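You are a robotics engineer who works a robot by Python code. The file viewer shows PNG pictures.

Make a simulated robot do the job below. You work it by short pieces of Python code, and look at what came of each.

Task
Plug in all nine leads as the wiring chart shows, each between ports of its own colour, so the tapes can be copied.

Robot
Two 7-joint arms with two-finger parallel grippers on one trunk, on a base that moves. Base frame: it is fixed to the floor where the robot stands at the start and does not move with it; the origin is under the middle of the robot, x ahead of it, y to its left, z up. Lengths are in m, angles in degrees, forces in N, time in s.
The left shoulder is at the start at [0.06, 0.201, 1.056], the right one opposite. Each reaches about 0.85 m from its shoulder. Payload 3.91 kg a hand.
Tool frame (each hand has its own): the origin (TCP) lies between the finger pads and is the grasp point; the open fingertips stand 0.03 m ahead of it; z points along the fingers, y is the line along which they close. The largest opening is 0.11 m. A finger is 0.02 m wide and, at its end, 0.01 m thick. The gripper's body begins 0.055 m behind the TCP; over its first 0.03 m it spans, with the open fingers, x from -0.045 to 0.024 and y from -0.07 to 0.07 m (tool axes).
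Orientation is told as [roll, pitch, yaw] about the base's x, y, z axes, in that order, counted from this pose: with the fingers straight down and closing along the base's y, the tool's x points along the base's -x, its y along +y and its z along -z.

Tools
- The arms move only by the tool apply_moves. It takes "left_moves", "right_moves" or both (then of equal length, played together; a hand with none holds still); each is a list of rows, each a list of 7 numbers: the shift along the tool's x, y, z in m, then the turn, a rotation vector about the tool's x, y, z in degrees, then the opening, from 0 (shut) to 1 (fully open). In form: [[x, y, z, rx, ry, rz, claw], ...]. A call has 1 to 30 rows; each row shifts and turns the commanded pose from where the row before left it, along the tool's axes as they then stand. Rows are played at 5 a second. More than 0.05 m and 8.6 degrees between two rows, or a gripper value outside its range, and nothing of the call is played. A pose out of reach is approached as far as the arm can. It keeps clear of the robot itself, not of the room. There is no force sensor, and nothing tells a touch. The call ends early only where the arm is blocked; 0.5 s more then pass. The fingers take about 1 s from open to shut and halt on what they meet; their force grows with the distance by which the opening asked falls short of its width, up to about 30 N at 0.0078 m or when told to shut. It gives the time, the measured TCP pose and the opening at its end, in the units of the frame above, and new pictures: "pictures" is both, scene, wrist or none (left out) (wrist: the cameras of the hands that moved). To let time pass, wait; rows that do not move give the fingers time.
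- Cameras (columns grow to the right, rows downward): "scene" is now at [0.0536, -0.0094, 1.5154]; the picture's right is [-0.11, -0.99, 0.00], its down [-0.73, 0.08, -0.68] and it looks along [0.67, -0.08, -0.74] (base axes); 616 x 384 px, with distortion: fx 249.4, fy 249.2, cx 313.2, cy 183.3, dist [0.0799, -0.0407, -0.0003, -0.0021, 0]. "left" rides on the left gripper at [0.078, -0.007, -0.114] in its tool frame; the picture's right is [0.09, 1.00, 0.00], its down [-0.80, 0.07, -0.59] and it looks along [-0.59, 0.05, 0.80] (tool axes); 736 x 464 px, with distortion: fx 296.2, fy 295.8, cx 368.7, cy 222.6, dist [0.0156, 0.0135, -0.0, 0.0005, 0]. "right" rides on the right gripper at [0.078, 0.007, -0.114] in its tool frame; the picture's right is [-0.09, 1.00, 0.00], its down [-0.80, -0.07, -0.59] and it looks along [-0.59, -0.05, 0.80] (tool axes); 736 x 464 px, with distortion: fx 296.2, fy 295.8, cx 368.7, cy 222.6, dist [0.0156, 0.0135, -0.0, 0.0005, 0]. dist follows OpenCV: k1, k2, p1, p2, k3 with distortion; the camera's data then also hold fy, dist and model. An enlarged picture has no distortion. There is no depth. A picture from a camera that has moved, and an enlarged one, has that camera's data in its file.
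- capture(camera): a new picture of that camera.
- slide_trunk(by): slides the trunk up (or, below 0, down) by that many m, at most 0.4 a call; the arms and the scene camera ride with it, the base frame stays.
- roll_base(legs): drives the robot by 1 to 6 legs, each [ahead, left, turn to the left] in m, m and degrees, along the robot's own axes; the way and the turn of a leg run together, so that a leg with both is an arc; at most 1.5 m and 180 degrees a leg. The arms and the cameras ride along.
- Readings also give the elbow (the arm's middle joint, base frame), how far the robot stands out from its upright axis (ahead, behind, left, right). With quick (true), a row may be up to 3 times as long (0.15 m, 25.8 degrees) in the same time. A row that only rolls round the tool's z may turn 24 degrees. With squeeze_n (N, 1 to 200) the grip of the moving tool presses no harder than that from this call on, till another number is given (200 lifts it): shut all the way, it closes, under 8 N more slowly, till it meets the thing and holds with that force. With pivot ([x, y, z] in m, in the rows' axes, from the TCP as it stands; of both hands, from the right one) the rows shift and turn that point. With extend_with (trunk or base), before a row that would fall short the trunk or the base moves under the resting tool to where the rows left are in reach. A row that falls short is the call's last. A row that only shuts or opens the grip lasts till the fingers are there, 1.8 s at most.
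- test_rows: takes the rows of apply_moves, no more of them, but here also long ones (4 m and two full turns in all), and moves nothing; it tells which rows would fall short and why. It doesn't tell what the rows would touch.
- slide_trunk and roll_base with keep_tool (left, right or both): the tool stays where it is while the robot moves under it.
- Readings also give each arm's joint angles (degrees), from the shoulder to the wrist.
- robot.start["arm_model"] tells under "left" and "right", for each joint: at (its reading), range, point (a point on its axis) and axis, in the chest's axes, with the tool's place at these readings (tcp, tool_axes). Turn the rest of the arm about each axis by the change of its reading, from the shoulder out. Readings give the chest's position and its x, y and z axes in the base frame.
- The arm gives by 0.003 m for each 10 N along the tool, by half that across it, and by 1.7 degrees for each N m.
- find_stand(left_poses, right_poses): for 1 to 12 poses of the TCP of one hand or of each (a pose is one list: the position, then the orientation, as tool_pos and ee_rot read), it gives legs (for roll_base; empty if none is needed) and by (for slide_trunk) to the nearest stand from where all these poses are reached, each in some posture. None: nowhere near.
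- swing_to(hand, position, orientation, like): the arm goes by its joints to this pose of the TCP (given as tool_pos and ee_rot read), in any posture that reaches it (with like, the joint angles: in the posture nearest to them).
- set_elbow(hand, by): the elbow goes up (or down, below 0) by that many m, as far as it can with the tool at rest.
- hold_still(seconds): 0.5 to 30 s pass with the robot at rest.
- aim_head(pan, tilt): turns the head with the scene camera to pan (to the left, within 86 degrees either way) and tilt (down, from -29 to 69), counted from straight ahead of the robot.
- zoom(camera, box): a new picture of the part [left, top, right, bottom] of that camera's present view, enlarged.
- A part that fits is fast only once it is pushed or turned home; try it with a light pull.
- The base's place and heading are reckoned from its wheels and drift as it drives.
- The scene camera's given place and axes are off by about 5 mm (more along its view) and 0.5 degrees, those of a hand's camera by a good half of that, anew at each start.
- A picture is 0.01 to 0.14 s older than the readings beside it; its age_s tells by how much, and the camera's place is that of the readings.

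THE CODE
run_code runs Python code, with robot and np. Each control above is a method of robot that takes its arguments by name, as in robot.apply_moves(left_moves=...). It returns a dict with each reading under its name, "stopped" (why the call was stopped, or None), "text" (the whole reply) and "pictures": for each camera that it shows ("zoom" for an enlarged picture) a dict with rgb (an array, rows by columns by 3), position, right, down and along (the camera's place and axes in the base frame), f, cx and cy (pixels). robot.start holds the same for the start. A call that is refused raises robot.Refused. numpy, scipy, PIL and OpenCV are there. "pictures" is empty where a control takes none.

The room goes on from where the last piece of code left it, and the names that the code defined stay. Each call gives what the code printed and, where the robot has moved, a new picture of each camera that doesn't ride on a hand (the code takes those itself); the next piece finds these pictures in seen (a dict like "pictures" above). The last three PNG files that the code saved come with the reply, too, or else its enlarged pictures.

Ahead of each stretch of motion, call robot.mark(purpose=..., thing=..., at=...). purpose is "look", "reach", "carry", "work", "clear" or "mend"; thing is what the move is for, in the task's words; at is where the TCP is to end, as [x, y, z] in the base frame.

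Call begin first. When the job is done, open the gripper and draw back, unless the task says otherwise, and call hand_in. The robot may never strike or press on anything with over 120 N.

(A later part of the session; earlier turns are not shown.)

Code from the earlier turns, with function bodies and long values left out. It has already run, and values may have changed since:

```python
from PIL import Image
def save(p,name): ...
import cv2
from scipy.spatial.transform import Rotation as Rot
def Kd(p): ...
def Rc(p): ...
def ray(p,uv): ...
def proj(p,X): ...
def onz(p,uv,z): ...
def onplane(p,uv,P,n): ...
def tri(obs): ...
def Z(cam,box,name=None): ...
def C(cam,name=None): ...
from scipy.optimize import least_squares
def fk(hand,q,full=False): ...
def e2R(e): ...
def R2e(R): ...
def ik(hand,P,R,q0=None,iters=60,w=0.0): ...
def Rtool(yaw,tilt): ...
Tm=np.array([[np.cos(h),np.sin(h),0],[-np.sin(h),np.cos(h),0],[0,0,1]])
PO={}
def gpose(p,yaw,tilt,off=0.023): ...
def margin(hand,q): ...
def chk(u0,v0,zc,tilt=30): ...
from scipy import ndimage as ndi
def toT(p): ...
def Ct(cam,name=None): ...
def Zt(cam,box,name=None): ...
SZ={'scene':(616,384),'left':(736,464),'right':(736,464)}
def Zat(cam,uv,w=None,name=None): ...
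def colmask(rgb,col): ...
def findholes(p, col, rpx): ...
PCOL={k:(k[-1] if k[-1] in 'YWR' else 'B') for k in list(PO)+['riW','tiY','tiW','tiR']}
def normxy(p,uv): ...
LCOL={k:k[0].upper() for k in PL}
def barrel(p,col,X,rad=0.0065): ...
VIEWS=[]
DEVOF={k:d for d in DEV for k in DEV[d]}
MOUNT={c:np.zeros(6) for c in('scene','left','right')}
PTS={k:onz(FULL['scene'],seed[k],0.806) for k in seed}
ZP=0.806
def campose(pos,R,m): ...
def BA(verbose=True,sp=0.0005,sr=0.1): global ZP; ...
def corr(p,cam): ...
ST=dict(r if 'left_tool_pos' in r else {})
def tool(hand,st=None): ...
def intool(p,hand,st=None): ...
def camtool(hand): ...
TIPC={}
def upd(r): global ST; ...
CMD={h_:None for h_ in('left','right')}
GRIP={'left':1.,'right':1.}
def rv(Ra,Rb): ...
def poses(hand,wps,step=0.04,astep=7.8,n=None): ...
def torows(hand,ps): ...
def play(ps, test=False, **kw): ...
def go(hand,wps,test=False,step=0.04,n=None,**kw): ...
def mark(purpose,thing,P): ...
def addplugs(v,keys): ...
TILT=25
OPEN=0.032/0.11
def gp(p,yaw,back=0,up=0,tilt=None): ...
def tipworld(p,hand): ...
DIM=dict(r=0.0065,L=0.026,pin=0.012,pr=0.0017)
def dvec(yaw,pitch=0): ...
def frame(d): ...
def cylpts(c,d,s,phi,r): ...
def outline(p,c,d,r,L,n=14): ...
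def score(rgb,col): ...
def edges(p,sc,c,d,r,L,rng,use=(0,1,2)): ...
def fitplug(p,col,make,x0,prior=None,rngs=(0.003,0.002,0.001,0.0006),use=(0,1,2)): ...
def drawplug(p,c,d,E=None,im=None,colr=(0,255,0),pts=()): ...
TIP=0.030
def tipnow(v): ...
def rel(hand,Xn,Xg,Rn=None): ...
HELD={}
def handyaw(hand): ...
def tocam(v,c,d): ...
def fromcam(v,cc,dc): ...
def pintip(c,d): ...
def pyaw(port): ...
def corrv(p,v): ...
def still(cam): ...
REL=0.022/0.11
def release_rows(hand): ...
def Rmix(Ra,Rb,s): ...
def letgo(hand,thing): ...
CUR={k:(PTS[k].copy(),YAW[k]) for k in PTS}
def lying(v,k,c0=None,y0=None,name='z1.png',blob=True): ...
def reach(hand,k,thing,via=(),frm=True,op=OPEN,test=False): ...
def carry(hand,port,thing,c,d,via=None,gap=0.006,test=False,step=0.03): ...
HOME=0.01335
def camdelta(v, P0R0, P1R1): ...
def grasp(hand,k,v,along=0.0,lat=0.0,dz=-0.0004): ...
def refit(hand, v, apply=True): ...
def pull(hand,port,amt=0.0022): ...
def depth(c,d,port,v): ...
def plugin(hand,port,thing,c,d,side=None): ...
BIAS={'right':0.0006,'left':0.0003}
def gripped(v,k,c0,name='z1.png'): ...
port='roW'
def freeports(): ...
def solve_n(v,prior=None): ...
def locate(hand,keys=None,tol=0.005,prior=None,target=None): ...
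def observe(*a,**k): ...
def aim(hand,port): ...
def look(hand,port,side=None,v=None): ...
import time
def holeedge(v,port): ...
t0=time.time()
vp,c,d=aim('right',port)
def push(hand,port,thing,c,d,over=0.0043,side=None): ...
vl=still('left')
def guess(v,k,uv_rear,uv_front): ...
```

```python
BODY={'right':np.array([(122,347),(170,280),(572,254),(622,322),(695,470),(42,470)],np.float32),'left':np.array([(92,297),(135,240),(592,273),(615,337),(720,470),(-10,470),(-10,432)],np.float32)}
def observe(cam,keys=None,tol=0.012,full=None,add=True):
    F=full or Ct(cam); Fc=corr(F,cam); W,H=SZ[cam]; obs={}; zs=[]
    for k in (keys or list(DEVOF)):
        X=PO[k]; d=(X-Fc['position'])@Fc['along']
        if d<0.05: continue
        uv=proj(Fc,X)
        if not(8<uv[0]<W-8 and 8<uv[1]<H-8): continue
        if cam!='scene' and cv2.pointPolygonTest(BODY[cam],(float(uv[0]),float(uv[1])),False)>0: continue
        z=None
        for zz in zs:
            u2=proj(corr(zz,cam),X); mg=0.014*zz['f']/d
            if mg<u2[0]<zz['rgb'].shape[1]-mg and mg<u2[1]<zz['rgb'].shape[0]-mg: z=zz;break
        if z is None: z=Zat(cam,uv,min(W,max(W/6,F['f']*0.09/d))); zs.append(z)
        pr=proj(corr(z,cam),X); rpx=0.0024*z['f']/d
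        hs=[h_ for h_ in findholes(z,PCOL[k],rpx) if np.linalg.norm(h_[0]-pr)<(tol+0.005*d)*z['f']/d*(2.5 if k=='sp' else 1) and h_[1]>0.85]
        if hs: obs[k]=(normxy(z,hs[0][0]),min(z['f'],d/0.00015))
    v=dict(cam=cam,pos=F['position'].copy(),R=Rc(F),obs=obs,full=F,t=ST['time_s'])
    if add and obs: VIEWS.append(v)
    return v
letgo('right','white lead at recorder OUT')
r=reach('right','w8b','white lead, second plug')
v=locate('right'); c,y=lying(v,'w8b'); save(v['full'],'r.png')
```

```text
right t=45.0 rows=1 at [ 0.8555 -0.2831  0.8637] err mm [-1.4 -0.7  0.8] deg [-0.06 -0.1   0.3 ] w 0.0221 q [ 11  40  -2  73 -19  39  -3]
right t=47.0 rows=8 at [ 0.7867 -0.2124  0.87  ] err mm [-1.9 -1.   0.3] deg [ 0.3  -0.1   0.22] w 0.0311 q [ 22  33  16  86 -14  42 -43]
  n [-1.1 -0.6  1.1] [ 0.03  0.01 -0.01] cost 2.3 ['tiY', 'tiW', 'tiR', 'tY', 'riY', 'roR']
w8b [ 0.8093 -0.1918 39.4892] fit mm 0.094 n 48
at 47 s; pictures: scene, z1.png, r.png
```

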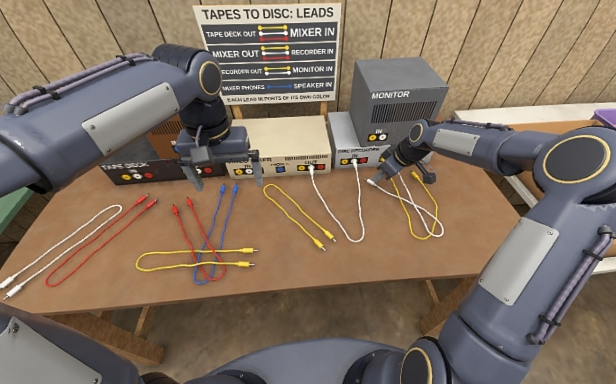

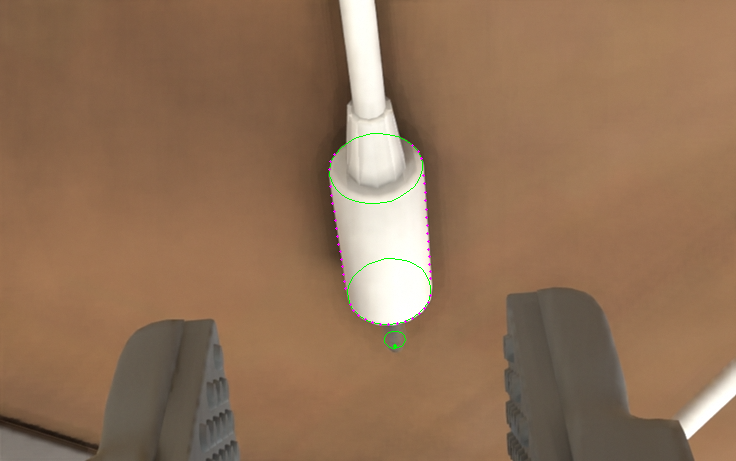

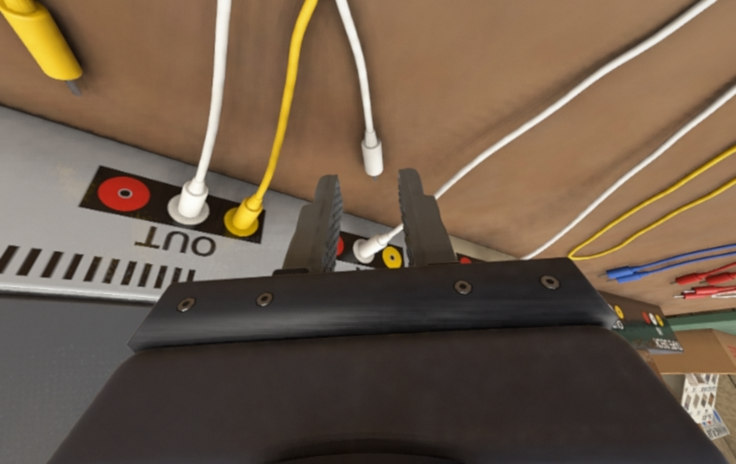

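```python
observe('scene',keys=freeports())
c,d=grasp('right','w8b',v)
port='monW'
carry('right',port,'white lead to monitor IN',c,d,gap=0.008,via=lambda P0,Ra,P,R:[(P0+[0.0,-0.003,0.035],Rmix(Ra,R,0.2),0,0.025)])
vp=locate('right',target=port); det=BA(sp=0.0008); print({k:tuple(map(float,x)) for k,x in det[-1].items()})
vp,c,d=look('right',port,v=vp); refit('right',vp); save(vp['full'],'r.png')
```

```text
right t=48.8 rows=6 at [ 0.7982 -0.1995  0.8335] err mm [-1.6  0.   0.2] deg [0.02 0.2  0.26] w 0.0108 q [ 21  38  15  86 -15  38 -42]
  n [ 0.2  0.  -0.7] [-0.13 -0.07 -0.1 ] cost 5.7 ['tiY', 'tiW', 'tiR', 'tY', 'roR']
held w8b [ 0.8089 -0.1916  0.8058] fit 0.042 18 rel tip (along,left,up) [-0.8 -0.   0.5]
right t=50.7 rows=8 at [ 0.8389 -0.2282  0.9576] err mm [-0.9 -0.5 -0.2] deg [0.24 0.2  0.08] w 0.0108 q [  0  32  -3  73 -22  50   4]
  n [ 1.2 -0.4  1.9] [-0.03  0.02  0.07] cost 4.1 ['moR', 'riY', 'riR', 'roR', 'monY', 'monW']
cost 50.5 n 746 zp 0.8059
scene [ 0.2  0.8 -1.1] [ 0.13 -0.58 -0.17] sd [1.5 1.9 1.4] [0.12 0.1  0.09]
left [ 0.6 -0.6  0.4] [ 0.12  0.1  -0.25] sd [1.1 1.4 1.3] [0.13 0.09 0.1 ]
right [-1.1 -3.1 -1.8] [-0.01 -0.09  0.17] sd [0.7 1.4 0.9] [0.07 0.07 0.05]
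tape [0.8859 0.8352] yaw 1.84 sd [0.0012 0.0017 0.0016]
mix [0.8706 0.8351] yaw -0.68 sd [0.0008 0.0016 0.0016]
rec [0.8856 0.8351] yaw -0.68 sd [0.0006 0.0016 0.0016]
mon [0.8856 0.93  ] yaw -0.69 sd [0.0007 0.0057 0.0015]
sp [0.8979 0.9203] yaw 0.0 sd [0.03   0.04   0.0302]
 n right [-0.4 -0.4 -0.5] [ 0.02  0.02 -0.04]
 n right [-0.2  0.4  0.1] [-0.02 -0.01  0.01]
 n right [-0.5 -0.5  1. ] [ 0.04  0.   -0.01]
 n scene [-0.  -0.1 -0. ] [ 0.01 -0.01 -0.01]
 n right [ 0.1  0.5 -0.7] [-0.01 -0.01 -0.05]
 n right [ 1.2 -0.5  1.5] [-0.01  0.    0.05]
{'moR': (-0.03, 0.03), 'riY': (0.02, -0.02), 'riR': (0.02, -0.01), 'roR': (0.01, 0.01), 'monY': (0.01, 0.0), 'monW': (-0.01, -0.02)}
pin-port (in,left,up) mm [-7.57 -0.76 -0.43] dir [ 0.   -0.21]
  in-grip change: up mm -0.05 pitch 0.31 left -0.04 fit 0.024 15
at 51 s; pictures: scene, z2.png, z1.png, r.png
```

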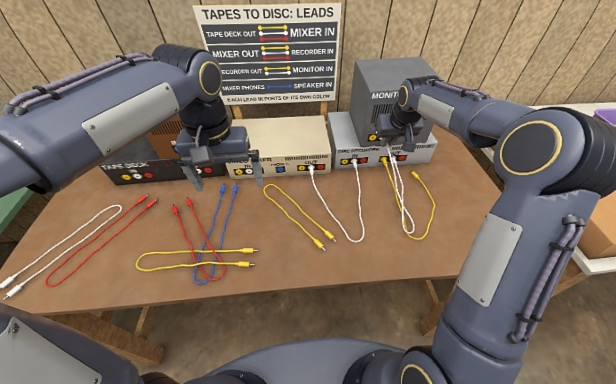

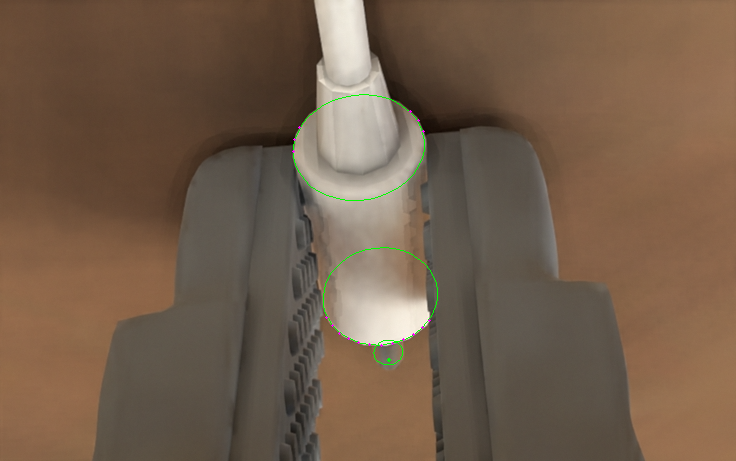

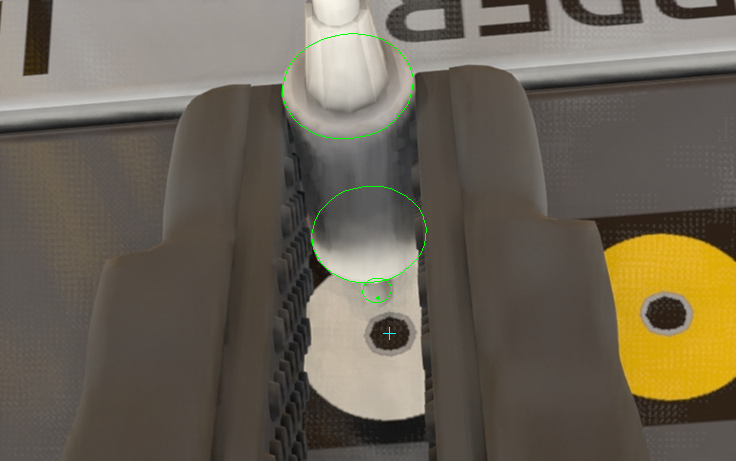

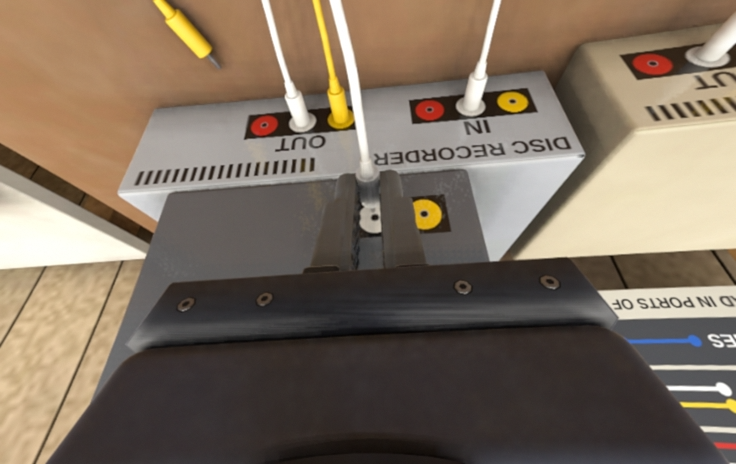

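```python
ok=plugin('right',port,'white lead into monitor IN',c,d)
```

```text
right t=52.4 rows=7 at [ 0.8603 -0.2283  0.9576] err mm [-4.7 -1.1 -0.6] deg [0.28 0.9  0.17] w 0.0108 q [  1  36  -2  66 -21  54   4]
  n [ 0.5 -0.   0.6] [-0.04  0.01  0.  ] cost 0.9 ['moR', 'riY', 'riR', 'roR', 'monY']
pin-port (in,left,up) mm [13.32  0.06 -0.05] dir [-0.01 -0.81]
  depth by the picture 13.24
right t=53.1 rows=2 at [ 0.8599 -0.2282  0.9572] err mm [ 1.4 -1.  -1. ] deg [0.38 0.   0.17] w 0.0108 q [  0  35  -2  68 -21  52   4]
  n [ 0.3 -0.5 -0.3] [ 0.07 -0.03  0.06] cost 1.0 ['moR', 'riY', 'riR', 'roR', 'monY']
pin-port (in,left,up) mm [13.57  0.07  0.04] dir [-0.08 -0.1 ]
FAST {'w7b': 'riW', 'w7a': 'moW', 'y9a': 'roY', 'w8a': 'roW', 'w8b': 'monW'}
at 53 s; pictures: scene, z1.png
```

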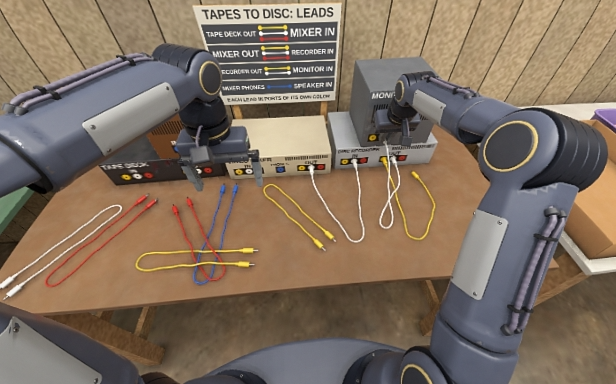

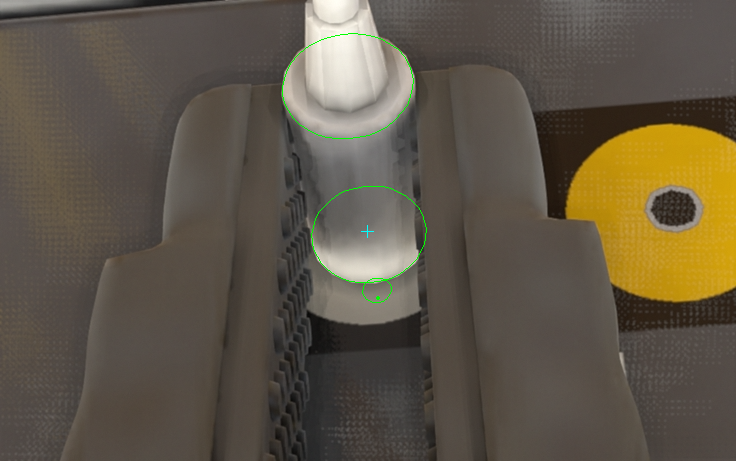

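```python
def chest():
    return Tm@np.array(ST['chest position']),Tm@np.array(ST['chest axes']).T
def ikT(hand,P,R,q0=None):
    c,A=chest(); return ik(hand,A.T@(P-c),A.T@R,q0)
def Rlean(yaw,lean,tilt=None):
    # lean>0: the hand leans to the left about the plug's axis
    return Rot.from_rotvec(-dvec(yaw)*np.radians(lean)).as_matrix()@Rtool(yaw,TILT if tilt is None else tilt)
for port in('riY','riR','moR'):
    for lean in(0,15,25):
        R=Rlean(0,lean); P=PO[port]-np.array([0.008,0,0])-R[:,2]*TIP
        print(port,lean,[(h_,np.round(ikT(h_,P,R)[0]).astype(int),round(ikT(h_,P,R)[1],4)) for h_ in('left','right')])
vs=still('scene'); guess(vs,'y9b',(418,179),(413,173)); lying(vs,'y9b')
P,R=gp(*CUR['y6b'],back=0.035,up=0.005); print(ikT('left',P,R))
go('left',[(P,R,OPEN)],test=True)
```

```text
riY 0 [('left', array([-38,  85,  -4,  19, -28,  69,  42]), np.float64(0.0)), ('right', array([ -2,  46,   6,  75, -40,  42,  28]), np.float64(0.0))]
riY 15 [('left', array([-34,  73,  -2,  41, -21,  49,  44]), np.float64(0.0)), ('right', array([-10,  49,   2,  74, -54,  49,  38]), np.float64(0.0))]
riY 25 [('left', array([-30,  69,   1,  50, -15,  38,  41]), np.float64(0.0)), ('right', array([-15,  52,  -1,  72, -61,  55,  42]), np.float64(0.0))]
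riR 0 [('left', array([-41, 106,  -3,   3, -28,  92,  34]), np.float64(0.1848)), ('right', array([  5,  43,   6,  75, -35,  41,  18]), np.float64(0.0))]
riR 15 [('left', array([-38,  87,  -1,  15, -21,  61,  44]), np.float64(0.0)), ('right', array([ -4,  46,   1,  76, -53,  46,  31]), np.float64(0.0))]
riR 25 [('left', array([-35,  79,   1,  34, -16,  45,  44]), np.float64(0.0)), ('right', array([ -9,  48,  -2,  76, -62,  50,  38]), np.float64(0.0))]
moR 0 [('left', array([-35,  66,  -6,  54, -31,  52,  45]), np.float64(0.0)), ('right', array([-12,  48,   6,  77, -45,  43,  41]), np.float64(0.0))]
moR 15 [('left', array([-29,  60,  -3,  64, -21,  38,  41]), np.float64(0.0)), ('right', array([-19,  53,   3,  73, -55,  54,  47]), np.float64(0.0))]
moR 25 [('left', array([-23,  57,   1,  69, -13,  30,  34]), np.float64(0.0)), ('right', array([-23,  57,   0,  69, -60,  61,  48]), np.float64(0.0))]
y9b [ 0.8261 -0.3471 16.2578] fit mm 0.148 n 48
(array([-11.0815,  54.9116,  30.2418,  77.6909, -17.8992,  72.6859, -97.9304]), np.float64(1.722188176232883e-16), np.float64(2.4711778844266817e-14))
20 every row is in reach
at 53 s; pictures: scene, z1.png
```

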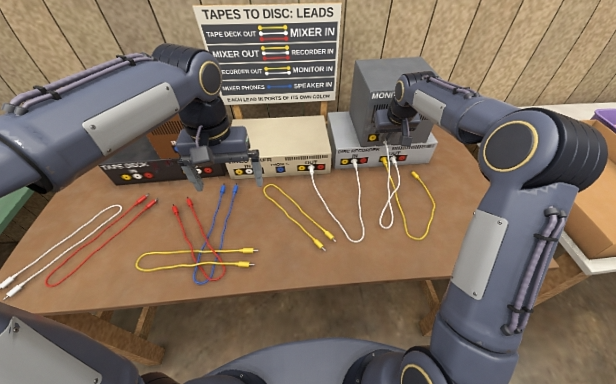

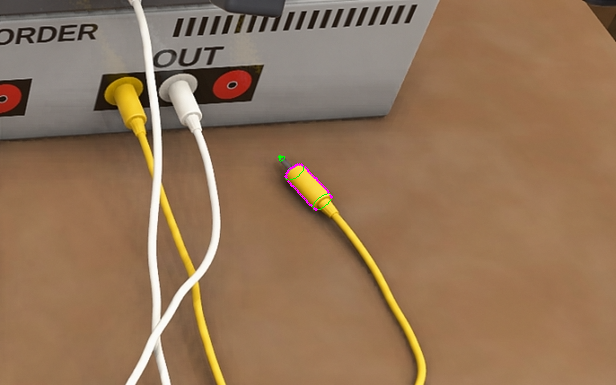

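```python
letgo('right','white lead at monitor IN')
P0,Ra=CMD['right']; Pw,Rw=gp(CUR['y9b'][0]+[-0.0,-0.01,0],CUR['y9b'][1],back=0.09,up=0.01)
pr=poses('right',[(P0-Ra[:,2]*0.03,Ra,REL,0.02),(np.array([0.80,-0.33,0.975]),Rmix(Ra,Rw,0.6),OPEN),(Pw,Rw,OPEN)],step=0.025)
P,R=gp(*CUR['y6b'],back=0.035,up=0.005)
mark('reach','yellow lead, first plug',gp(*CUR['y6b'])[0])
play({'right':pr,'left':poses('left',[(P,R,OPEN)])})
v=locate('left'); c,y=lying(v,'y6b'); save(v['full'],'l.png')
```

```text
right t=53.9 rows=1 at [ 0.8583 -0.2249  0.958 ] err mm [-0.3  2.3 -0.2] deg [ 0.07 -0.   -0.28] w 0.0217 q [  1  35  -2  68 -21  52   4]
right t=59.9 rows=20 at [ 0.7764 -0.3707  0.9254] err mm [-1.1  0.6  0.8] deg [ 0.31 -0.1   0.23] w 0.0316 q [ 28  27   6  76  -6  50 -41]
left t=59.9 rows=20 at [ 0.6441 -0.01    0.8699] err mm [-1.1  0.4  0.2] deg [ 0.   -0.    0.22] w 0.032 q [-12  54  29  78 -17  72 -99]
  n [0. 0. 0.] [0. 0. 0.] cost 0.0 []
y6b [   0.6232   -0.0241 -143.6489] fit mm 0.041 n 31
at 60 s; pictures: scene, z1.png, l.png
```

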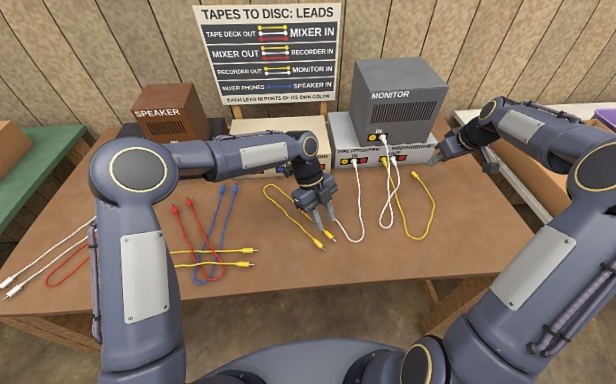

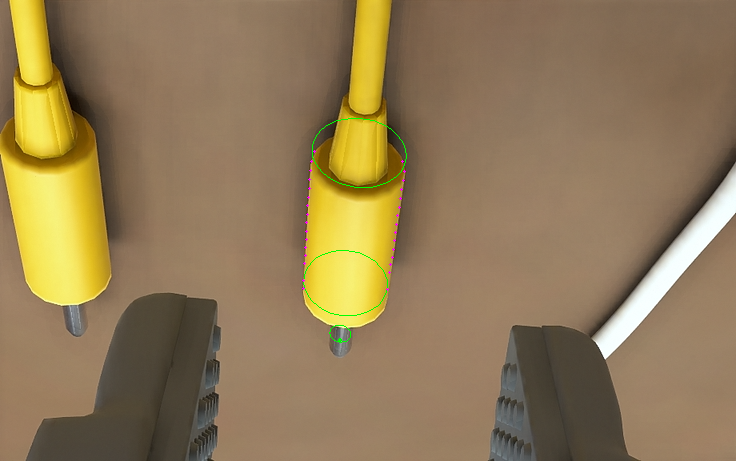

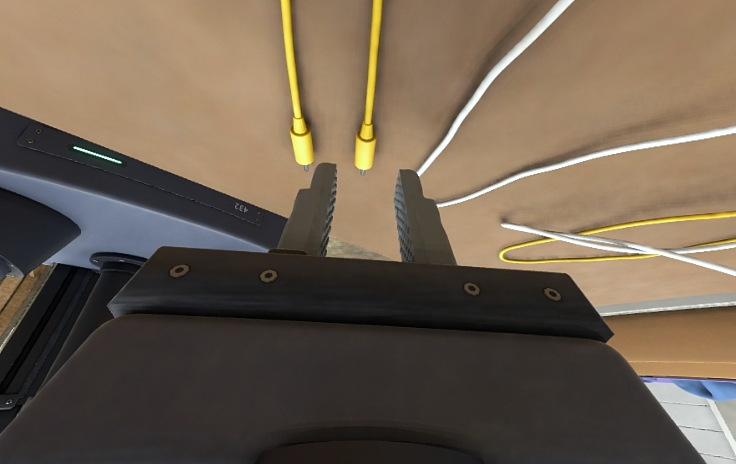

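```python
def endscore(q,sc,c,d):
    S,PH,N,E,T=edges(q,sc,c,d,DIM['r'],DIM['L'],max(2.0,0.0004*q['f']/((c-q['position'])@q['along'])),(1,2)); 
    return sum((ndi.map_coordinates(sc,(E-2*N).T[::-1],order=1)-ndi.map_coordinates(sc,(E+2*N).T[::-1],order=1)).clip(0,40)) if len(E) else 0
def lying(v,k,c0=None,y0=None,name='z1.png',blob=True):
    c0=CUR[k][0] if c0 is None else np.array(c0); y0=CUR[k][1] if y0 is None else y0
    Fc=corrv(v['full'],v); d=(c0-Fc['position'])@Fc['along']
    q=corrv(Zat(v['cam'],proj(Fc,c0),max(SZ[v['cam']][0]/6,Fc['f']*0.1/d)),v)
    c1=c0
    if blob:
        b_=barrel(q,LCOL[k],c0,0.006)
        if b_ is not None: c1=onz(q,b_[0],ZP)+dvec(y0)*0.001
    mk=lambda x:(np.array([x[0],x[1],ZP]),dvec(x[2]),DIM['r'],DIM['L'])
    x,e,E=fitplug(q,LCOL[k],mk,[*c1[:2],y0]); sc=ndi.gaussian_filter(score(q['rgb'],LCOL[k]),1.2); c,dd=mk(x)[:2]
    ss=np.arange(-0.008,0.0081,0.0005); sb=ss[np.argmax([endscore(q,sc,c+dd*s,dd) for s in ss])]
    x,e,E=fitplug(q,LCOL[k],mk,[*(c+dd*sb)[:2],x[2]],rngs=(0.001,0.0006)); print(k,x,'fit mm',round(e,3),'n',len(E))
    if name: drawplug(q,*mk(x)[:2],E).save(name)
    CUR[k]=(mk(x)[0],x[2]); v.setdefault('zo',{})[k]=q; return CUR[k]
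old={k:CUR[k] for k in('y6a','y6b')}
a6=lying(v,'y6a',name='z2.png'); b6=lying(v,'y6b')
print('spacing now',np.linalg.norm(a6[0]-b6[0]),'earlier',np.hypot(0.024,0.0324),'BA',np.linalg.norm(PTS['y6a']-PTS['y6b']))
vs=locate('scene'); sa=lying(vs,'y6a',name=None); sb=lying(vs,'y6b',name=None); print('scene',np.linalg.norm(sa[0]-sb[0]))
CUR['y6a']=a6;CUR['y6b']=b6
q=corrv(v['full'],v); cs=q['position']+TIPC['left']@Rc(q).T; ya=CMD['left'][1][:,1]
pts=[cc+s*ya*0.017 for cc in cs for s in(1,-1)]
zs=corrv(Zat('scene',proj(corrv(vs['full'],vs),cs.mean(0))),vs); drawplug(zs,b6[0],dvec(b6[1]),pts=pts).save('z3.png')
print(tipnow(v),CMD['left'][0]+CMD['left'][1][:,2]*TIP)
```

```text
y6a [   0.5973    0.0066 -143.5647] fit mm 0.049 n 48
y6b [   0.6211   -0.0256 -143.5301] fit mm 0.02 n 48
spacing now 0.0400312400693878 earlier 0.04032071427938746 BA 0.04012569847820617
  n [-0.1 -0.1  0. ] [ 0.01 -0.01  0.  ] cost 0.2 ['ph', 'riY', 'riR', 'roR', 'monY']
y6a [   0.5993    0.0064 -143.6445] fit mm 0.119 n 44
y6b [   0.6231   -0.0257 -143.2102] fit mm 0.118 n 44
scene 0.039885615418904986
[ 0.6327 -0.0187  0.8416] [ 0.6351 -0.0179  0.8425]
at 60 s; pictures: z2.png, z1.png, z3.png
```

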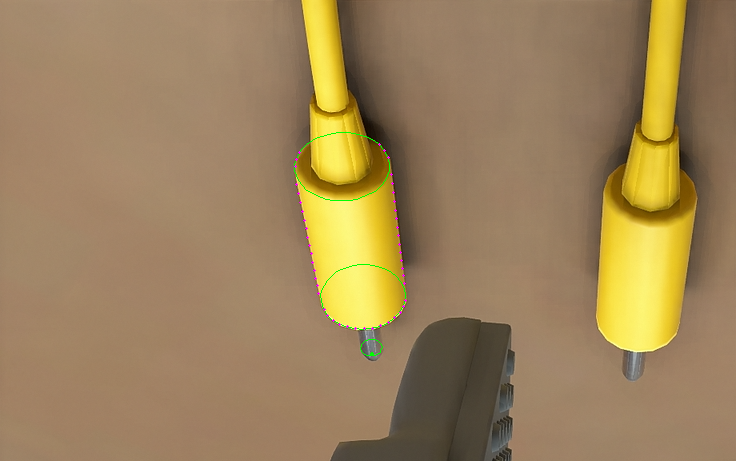

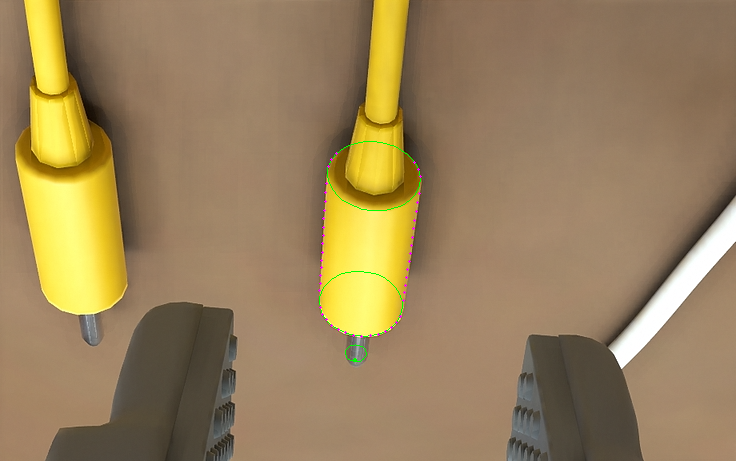

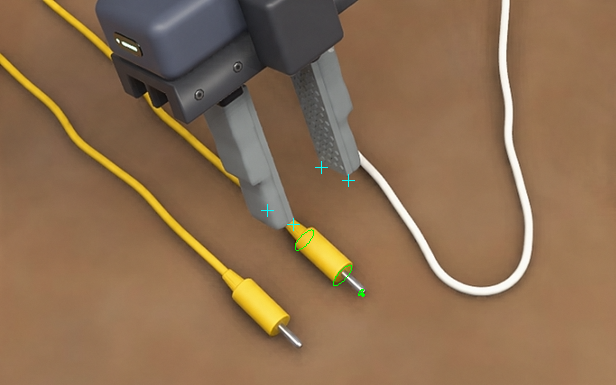

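```python
def gripped0(v,k,c0,name='z1.png'):
    hand=v['cam']; y=handyaw(hand); Fc=corrv(v['full'],v)
    q=corrv(Zat(hand,proj(Fc,c0),130),v); t=tipnow(v); c0=c0+dvec(y+90)*((t-c0)@dvec(y+90))
    mk=lambda x:(np.array([x[0],x[1],ZP]),dvec(y),DIM['r'],DIM['L'])
    sc=ndi.gaussian_filter(score(q['rgb'],LCOL[k]),1.2); ss=np.arange(-0.004,0.0041,0.0005); c0=c0+dvec(y)*ss[np.argmax([endscore(q,sc,c0+dvec(y)*s,dvec(y)) for s in ss])]
    x,e,E=fitplug(q,LCOL[k],mk,c0[:2],rngs=(0.001,0.0005),use=(1,2),prior=lambda x:np.array([(np.r_[x[:2],ZP]-t)@dvec(y+90)/0.0001])); c=mk(x)[0]
    print('held',k,c,'fit',round(e,3),len(E),'rel tip (along,left,up)',np.round(np.array([dvec(y),dvec(y+90),[0,0,1]])@(c-t)*1000,1))
    HELD[hand]=dict(k=k,cd=tocam(v,c,dvec(y)))
    if name: drawplug(q,c,dvec(y),E).save(name)
    return c,dvec(y)
_gripped=gripped0
def tipat(hand,X,R,g=0,*a):
    return (np.array(X,float)-R[:,2]*TIP,R,g,*a)
c,d=grasp('left','y6b',v)
port='moY'
via=lambda P0,Ra,P,R:[tipat('left',[0.628,-0.028,0.84],Rtool(-135,TILT),0,0.02),tipat('left',[0.70,-0.01,0.865],Rtool(-70,TILT)),tipat('left',[0.79,0.035,0.85],Rtool(-8,TILT))]
carry('left',port,'',c,d,gap=0.008,via=via,test=True)
carry('left',port,'yellow lead to mixer OUT',c,d,gap=0.008,via=via)
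vp=locate('left',target=port); det=BA(sp=0.0008); print({k:tuple(map(float,x)) for k,x in det[-1].items()})
vp,c,d=look('left',port,v=vp,side=locate('right')); refit('left',vp); save(vp['full'],'l.png')
```

```text
left t=61.8 rows=6 at [ 0.6324 -0.0183  0.8351] err mm [-1.3 -1.   1.5] deg [-0.03 -0.    0.15] w 0.0105 q [-12  57  28  82 -18  66 -98]
  n [ 0.7 -0.7  0.4] [ 0.04 -0.01  0.08] cost 1.9 []
held y6b [ 0.6231 -0.0238  0.8059] fit 0.062 19 rel tip (along,left,up) [-2.7 -0.1  0.1]
22 every row is in reach
left t=66.7 rows=22 at [0.8209 0.0348 0.8635] err mm [-2.3 -0.7  0.5] deg [ 0.27 -0.   -0.07] w 0.0105 q [-43  57 -27  73  -8  39  30]
  n [0.2 0.2 0.5] [ 0.   -0.01  0.06] cost 0.6 ['miY', 'miW', 'miR', 'ph', 'moR', 'riY', 'riR', 'moY']
cost 52.9 n 816 zp 0.8056
scene [-0.1  0.9 -1.1] [ 0.13 -0.57 -0.16] sd [1.4 1.9 1.2] [0.12 0.09 0.08]
left [ 0.8 -0.6  0.7] [ 0.14  0.09 -0.22] sd [1.  1.3 1.1] [0.13 0.08 0.08]
right [-1.1 -3.5 -1.8] [-0.02 -0.1   0.17] sd [0.7 1.2 0.8] [0.07 0.06 0.05]
tape [0.8859 0.8349] yaw 1.83 sd [0.0011 0.0016 0.0014]
mix [0.8706 0.8348] yaw -0.69 sd [0.0007 0.0014 0.0014]
rec [0.8855 0.8348] yaw -0.69 sd [0.0006 0.0015 0.0014]
mon [0.8855 0.9297] yaw -0.69 sd [0.0006 0.0054 0.0013]
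sp [0.8979 0.9199] yaw 0.0 sd [0.03   0.04   0.0302]
 n right [ 0.1  0.5 -0.7] [-0.01 -0.01 -0.05]
 n right [ 1.2 -0.5  1.5] [-0.01  0.    0.05]
 n right [ 0.5 -0.   0.6] [-0.04  0.01 -0.  ]
 n right [ 0.2 -0.5 -0.4] [ 0.07 -0.03  0.06]
 n scene [-0.1 -0.1  0. ] [ 0.01 -0.01  0.  ]
 n left [0.  0.  0.2] [ 0.01 -0.    0.04]
{'miY': (-0.01, -0.02), 'miW': (-0.0, 0.0), 'miR': (-0.0, 0.0), 'ph': (0.01, 0.01), 'moR': (-0.02, 0.02), 'riY': (-0.0, -0.03), 'riR': (0.01, -0.0), 'moY': (0.01, 0.02)}
  n [ 0.6  0.7 -0.2] [-0.06  0.05 -0.  ] cost 1.1 ['moR', 'riY', 'riR']
pin-port (in,left,up) mm [-11.02  -0.15  -0.69] dir [0.05 0.13]
  in-grip change: up mm 0.04 pitch -1.59 left 0.03 fit 0.036 20
at 67 s; pictures: scene, z2.png, z1.png, l.png
```

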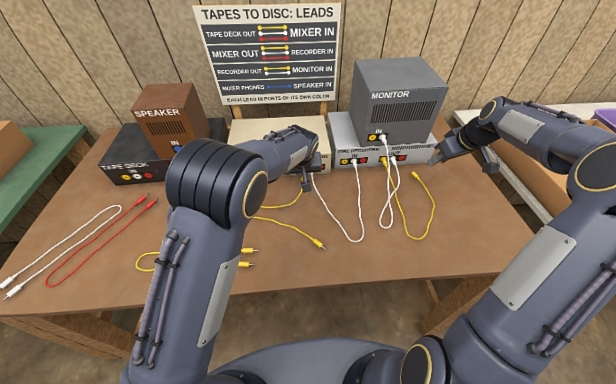

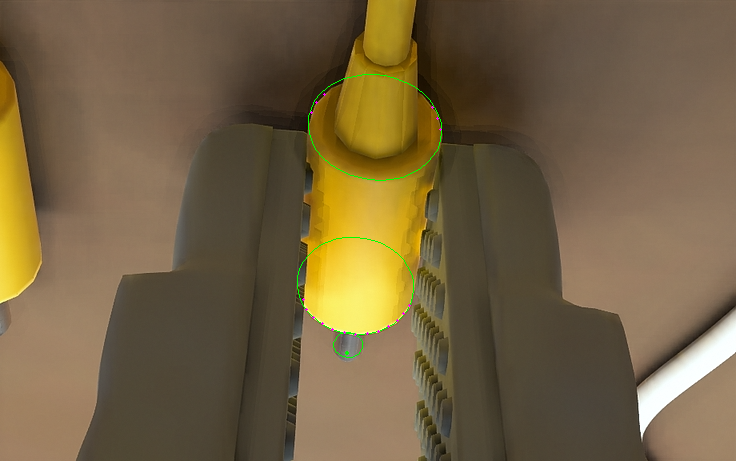

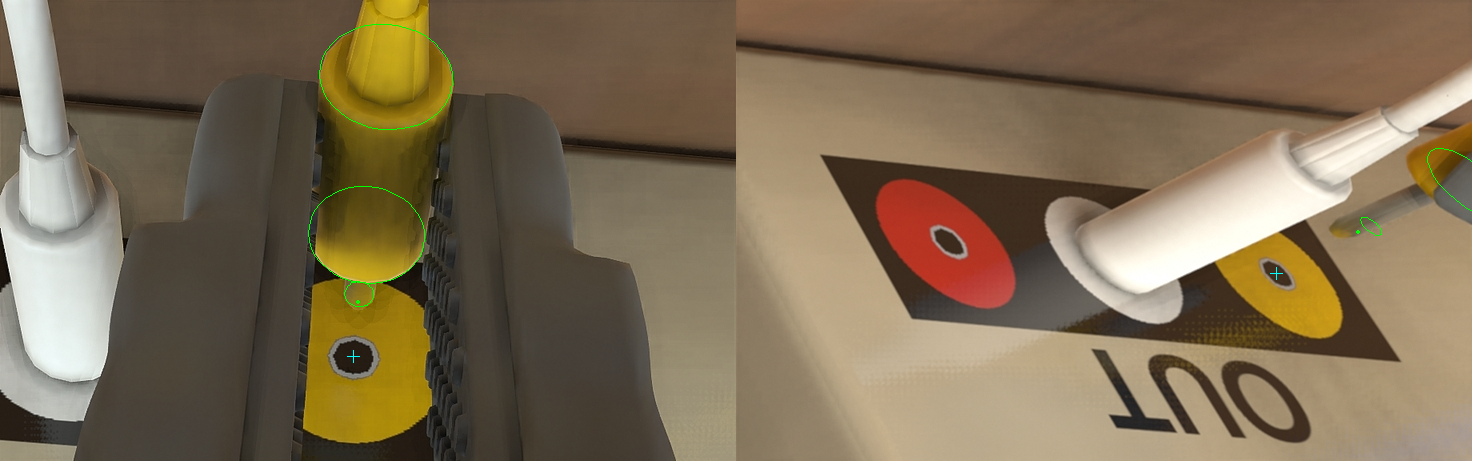

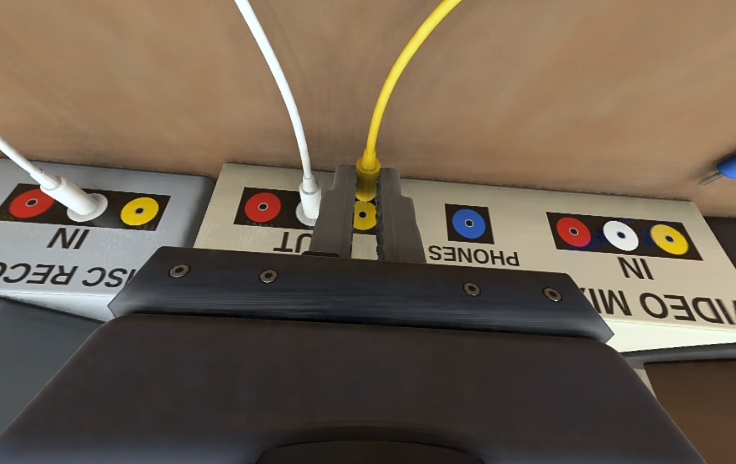

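```python
def sideview(hand,v,side,w=100):
    c,d=fromcam(v,*HELD[hand]['cd']); z=corrv(Zat(side['cam'],proj(corrv(side['full'],side),pintip(c,d)),w),side); return z
def fixdepth(hand,v,z,uv):
    cc,dc=HELD[hand]['cd']
    f=lambda s:proj(z,pintip(*fromcam(v,cc*(1+s[0]/np.linalg.norm(cc)),dc)))-np.array(uv)
    s=least_squares(f,[0.0],x_scale=0.001); print('along the ray mm',s.x*1000,'left over px',s.fun)
    HELD[hand]['cd']=(cc*(1+s.x[0]/np.linalg.norm(cc)),dc)
vr=locate('right'); zs=sideview('left',vp,vr); c,d=fromcam(vp,*HELD['left']['cd'])
u=proj(zs,pintip(c,d)); print(u)
im=drawplug(zs,c,d,pts=[PO[port]]).crop((int(u[0])-100,int(u[1])-60,int(u[0])+100,int(u[1])+60)).resize((800,480),Image.BICUBIC); im.save('z2.png'); print(int(u[0])-100,int(u[1])-60)
```

```text
n [ 0.6  0.7 -0.2] [-0.06  0.05 -0.  ] cost 1.1 ['moR', 'riY', 'riR']
[622.4477 231.8572]
522 171
at 67 s; pictures: z2.png
```

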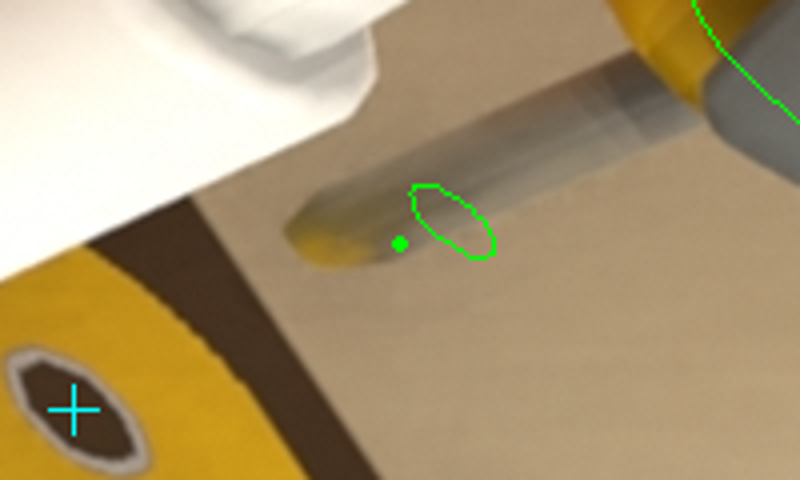

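```python
fixdepth('left',vp,zs,(599.5,232.5))
vp,c,d=look('left',port,v=vp)
n=dvec(pyaw(port)); P,R=rel('left',pintip(c,d),PO[port]-n*0.002)
go('left',[(P,R,0)],n=2)
vp=locate('left',keys=[k for k in freeports() if k!=port]); vp,c,d=look('left',port,v=vp,side=locate('right'))
```

```text
along the ray mm [2.6807] left over px [ 0.1658 -2.2913]
pin-port (in,left,up) mm [-8.88 -0.07 -2.29] dir [0.05 0.13]
left t=67.5 rows=2 at [0.8278 0.0341 0.865 ] err mm [-2.3 -1.3 -0.3] deg [ 0.27 -0.   -0.07] w 0.0105 q [-42  58 -27  71  -8  41  30]
  n [ 0.5 -0.1 -0.3] [ 0.01  0.08 -0.03] cost 0.6 ['miY', 'miW', 'miR', 'ph', 'moR', 'riY', 'riR']
  n [ 0.6  0.7 -0.2] [-0.05  0.05 -0.  ] cost 1.1 ['moR', 'riY', 'riR']
pin-port (in,left,up) mm [-2.29 -0.45  0.86] dir [-0.01  0.02]
at 67 s; pictures: scene, z1.png
```

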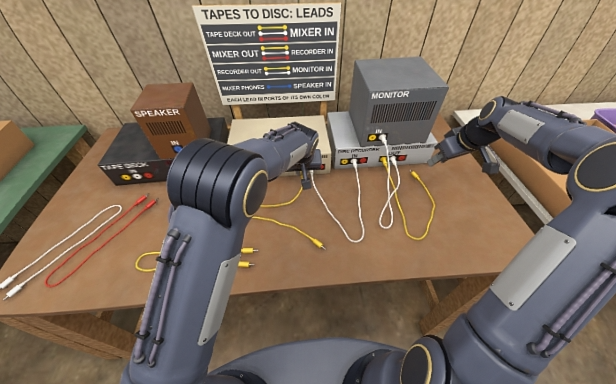

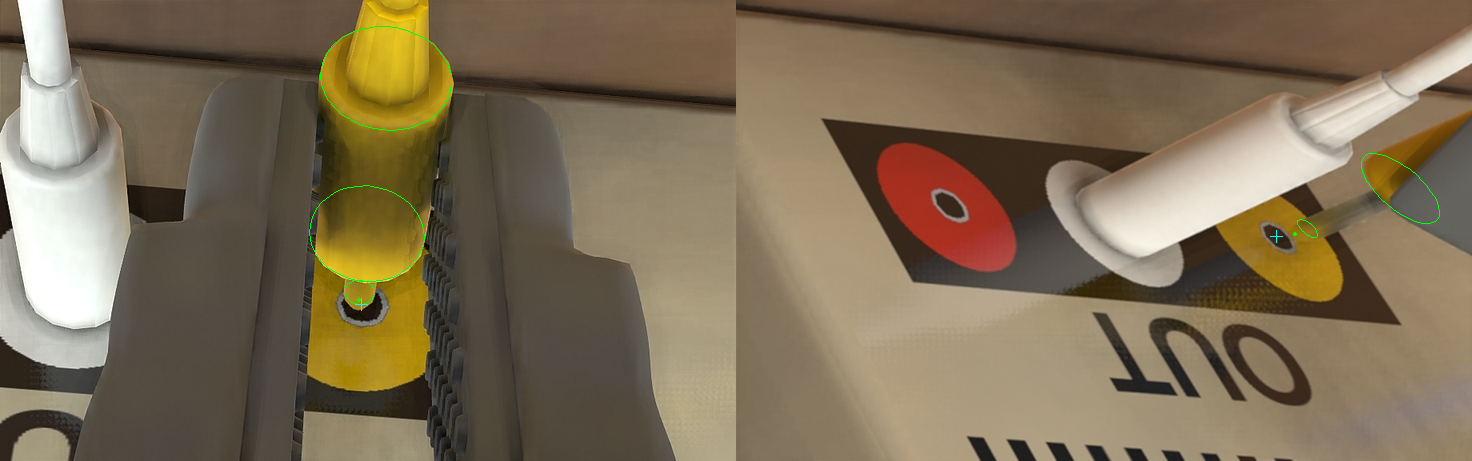

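```python
ok=plugin('left',port,'yellow lead into mixer OUT',c,d,side=locate('right'))
vs=still('scene'); Zt('scene',[230,150,390,260],'z2.png')
```

```text
n [ 0.6  0.7 -0.2] [-0.05  0.05 -0.  ] cost 1.1 ['moR', 'riY', 'riR']
left t=69.1 rows=7 at [0.845  0.0355 0.8652] err mm [-5.  -0.2  0.8] deg [ 0.27  0.6  -0.07] w 0.0105 q [-40  60 -26  65  -8  44  28]
  n [ 0.3 -0.3  0.1] [ 0.01  0.04 -0.03] cost 0.3 ['miY', 'miW', 'miR', 'ph', 'moR', 'riY']
pin-port (in,left,up) mm [13.51  0.11 -0.21] dir [-0.04 -0.67]
  depth by the picture 13.22
left t=69.7 rows=2 at [0.8445 0.0356 0.8648] err mm [ 0.9 -0.2  0.4] deg [ 0.55 -0.2   0.11] w 0.0105 q [-40  60 -26  67  -8  42  29]
  n [ 0.8 -0.7 -1.3] [0.04 0.12 0.1 ] cost 3.4 ['miY', 'miW', 'miR', 'ph', 'moR', 'riY']
pin-port (in,left,up) mm [13.81  0.12 -0.19] dir [-0.04  0.17]
FAST {'w7b': 'riW', 'w7a': 'moW', 'y9a': 'roY', 'w8a': 'roW', 'w8b': 'monW', 'y6b': 'moY'}
at 70 s; pictures: scene, z1.png, z2.png
```

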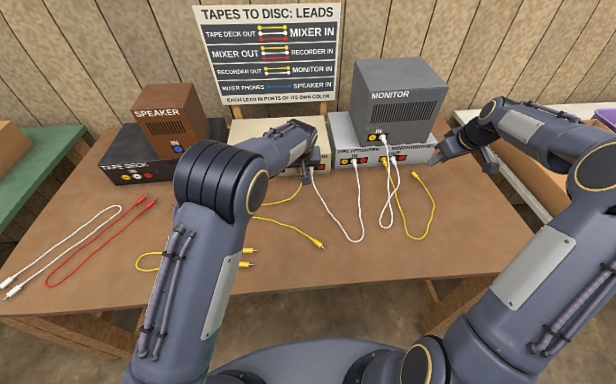

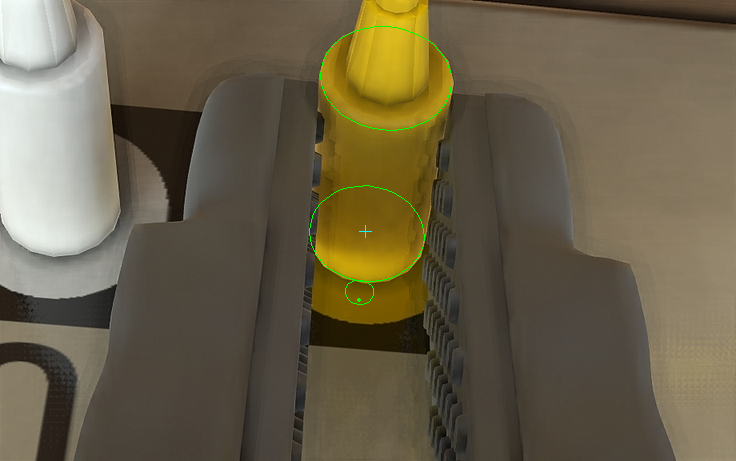

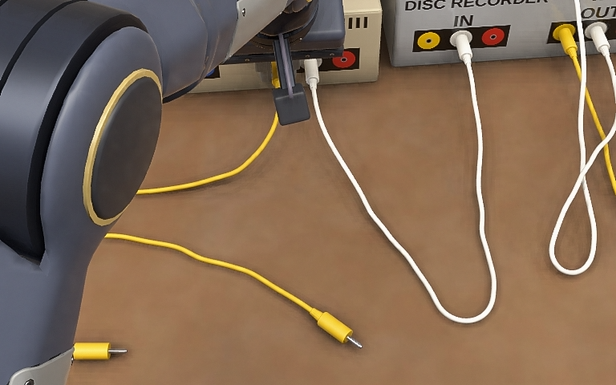

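```python
vs=locate('scene'); guess(vs,'y6a',(313,241),(321,246)); lying(vs,'y6a',name=None); sc_y6a=CUR['y6a']
letgo('left','yellow lead at mixer OUT')
via=[tipat('left',[0.76,0.03,0.885],Rtool(-45,TILT),OPEN)]
reach('left','y6a','',via=via,test=True)
r=reach('left','y6a','yellow lead, second plug',via=via)
v=locate('left'); c,y=lying(v,'y6a'); save(v['full'],'l.png')
```

```text
n [-0.3  0.3 -0.5] [ 0.02  0.   -0.03] cost 50.3 ['tiY', 'tiW', 'tiR', 'moR', 'riY', 'riR', 'roR', 'monY', 'sp']
y6a [   0.6014    0.0079 -135.191 ] fit mm 0.133 n 44
left t=70.4 rows=1 at [0.8417 0.0348 0.8649] err mm [-1.9 -1.   0.5] deg [ 0.27  0.2  -0.07] w 0.0217 q [-40  60 -26  67  -8  43  29]
20 every row is in reach
left t=74.8 rows=20 at [0.6188 0.0268 0.8692] err mm [-2.1 -0.4 -0.3] deg [-0.11  0.1   0.19] w 0.0317 q [ -8  45  26  91 -13  64 -96]
  n [0. 0. 0.] [0. 0. 0.] cost 0.0 []
y6a [   0.5984    0.0066 -135.2971] fit mm 0.056 n 48
at 75 s; pictures: scene, z1.png, l.png
```

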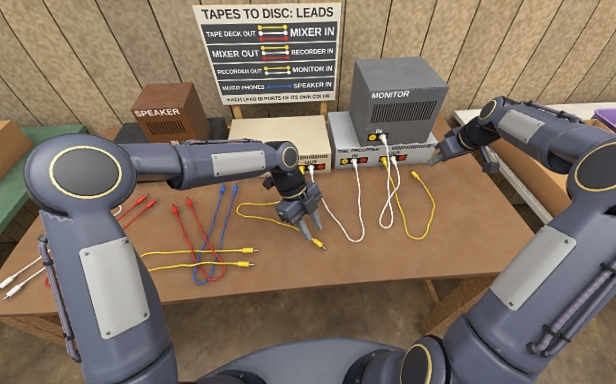

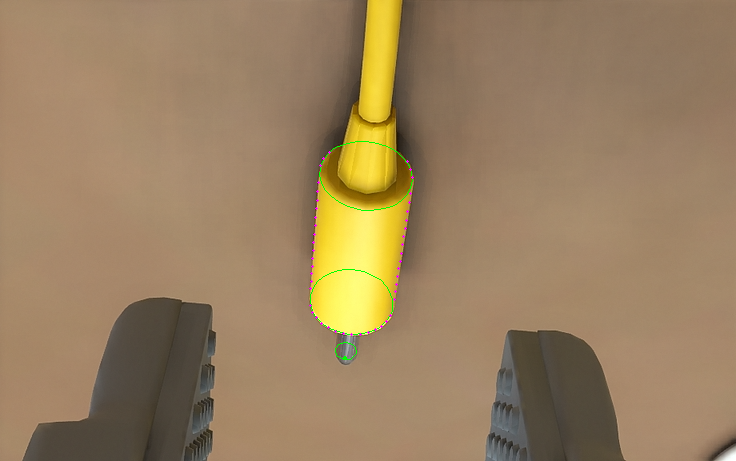

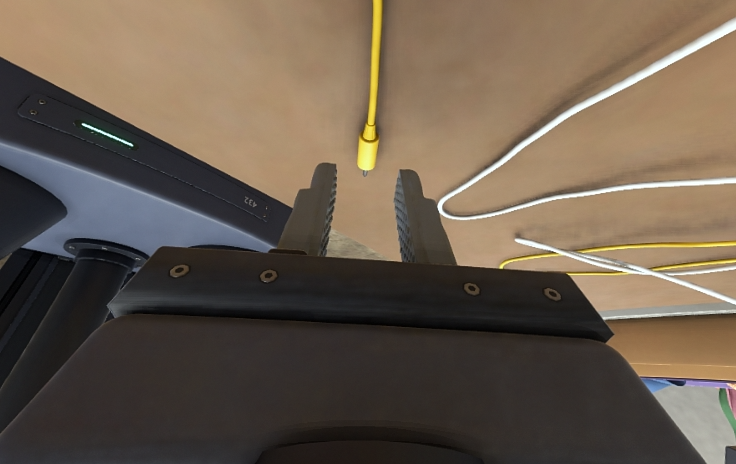

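```python
VIEWS.append(vs); det=BA(False,sp=0.0008); print(PO['sp'],det[-1].get('sp'))
def grasp(hand,k,v,along=0.0,lat=0.0,dz=-0.0006):
    c,y=CUR[k]; q=v['zo'][k]; col=LCOL[k]
    mk=lambda x:(c+dvec(y+90)*x[0],dvec(y+x[1]),x[2],DIM['L'])
    x,e,E=fitplug(q,col,mk,[0,0,DIM['r']],rngs=(0.0006,0.0004),use=(0,)); reff=x[2]
    old=CMD[hand]; P,R=rel(hand,tipnow(v),c+[0,0,dz]+dvec(y)*along+dvec(y+90)*lat,Rtool(y,TILT))
    go(hand,[(P,R,GRIP[hand])],step=0.02)
    v2=locate(hand,prior=camdelta(v,old,CMD[hand])); c1,y1=lying(v2,k,c,y,name='z1.png',blob=False); q2=v2['zo'][k]; o=q2['position']; w=(c1-o)/np.linalg.norm(c1-o)
    mk=lambda x:(c1+dvec(y1+90)*x[0]+w*x[2],dvec(y1+x[1]),reff,DIM['L'])
    x,e,E=fitplug(q2,col,mk,[0,0,0],rngs=(0.0006,0.0004),use=(0,)); s=float(np.clip(x[2],-0.004,0.004))*(0.75 if len(E)>20 else 0); c2=c1+w*s
    t=tipnow(v2); Fy=np.array([dvec(y1),dvec(y1+90),[0,0,1]])
    print('  r_eff',round(reff*1000,3),'farther by',round(x[2]*1000,2),'n',len(E),'plug rel tip',np.round(Fy@(c2-t)*1000,1))
    dl=c2+[0,0,dz]+dvec(y1)*along+dvec(y1+90)*lat-t
    if np.linalg.norm(dl)>0.006: raise RuntimeError('plug is not where expected')
    dl=Fy.T@((Fy@dl)*[0.5,1,1]); P2=P+dl
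    play({hand:[(P2,R,GRIP[hand]*0.8),(P2,R,0.0)]})
    v3=still(hand); v3['n']=np.zeros(6); q3=corrv(v3['full'],v3)
    # hold the view's pose at the predicted one
    Rp=Rc(q2); pp=q2['position']+dl; v3['n'][:3]=v3['R'].T@(pp-v3['pos'])-MOUNT[hand][:3]; v3['n'][3:]=rv(v3['R'],Rp)-MOUNT[hand][3:]
    global ZP
    zp=ZP; ZP=c2[2]
    try: c3,d3=gripped0(v3,k,c2,'z2.png')
    finally: ZP=zp
    w=(c3-pp)/np.linalg.norm(c3-pp); c4=c3+w*((c2-c3)@w)*0.7+w*BIAS[hand]
    print('  in grip, rel tip',np.round(Fy@(c4-tipnow(v3))*1000,1))
    HELD[hand]=dict(k=k,cd=tocam(v3,c4,d3)); return c4,d3
def carry(hand,port,thing,c,d,via=None,gap=0.008,test=False,step=0.03,lean=0):
    n=dvec(pyaw(port)); P,R=rel(hand,pintip(c,d),PO[port]-n*gap,Rlean(pyaw(port),lean)); P0,R0_=CMD[hand]
    if via is None: w=[(P0+[0,0,0.022]+(P-P0)*[0.05,0.1,0.1],Rmix(R0_,R,0.1),0,0.02)]
    else: w=via(P0,R0_,P,R)
    w=w+[(P-n*0.018+[0,0,0.002],R,0),(P,R,0,0.015)]
    if not test: mark('carry',thing,P+n*(gap+0.0133))
    return go(hand,w,step=step,test=test)
c,y=lying(v,'y6a')
c,d=grasp('left','y6a',v)
```

```text
[0.8886 0.3957 0.9296] [-0.01 -0.04]
y6a [   0.5989    0.0063 -135.3774] fit mm 0.071 n 48
left t=76.0 rows=4 at [0.6085 0.0162 0.8331] err mm [-2.5 -0.6  0.3] deg [-0.23  0.1  -0.07] w 0.0317 q [ -9  49  25  94 -14  58 -94]
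  n [ 0.7  0.8 -0.5] [-0.06 -0.14  0.05] cost 3.6 []
y6a [   0.6005    0.008  -135.323 ] fit mm 0.027 n 48
  r_eff 6.135 farther by 1.97 n 28 plug rel tip [-1.  -0.2  0.1]
left t=77.1 rows=2 at [0.6108 0.0153 0.832 ] err mm [-0.4 -2.  -0.3] deg [-0.07  0.   -0.16] w 0.0106 q [ -9  49  25  93 -14  58 -94]
held y6a [0.5991 0.0065 0.8044] fit 0.046 19 rel tip (along,left,up) [0.3 0.  0.6]
  in grip, rel tip [0.2 0.  0.7]
at 77 s; pictures: scene, z1.png, z2.png
```

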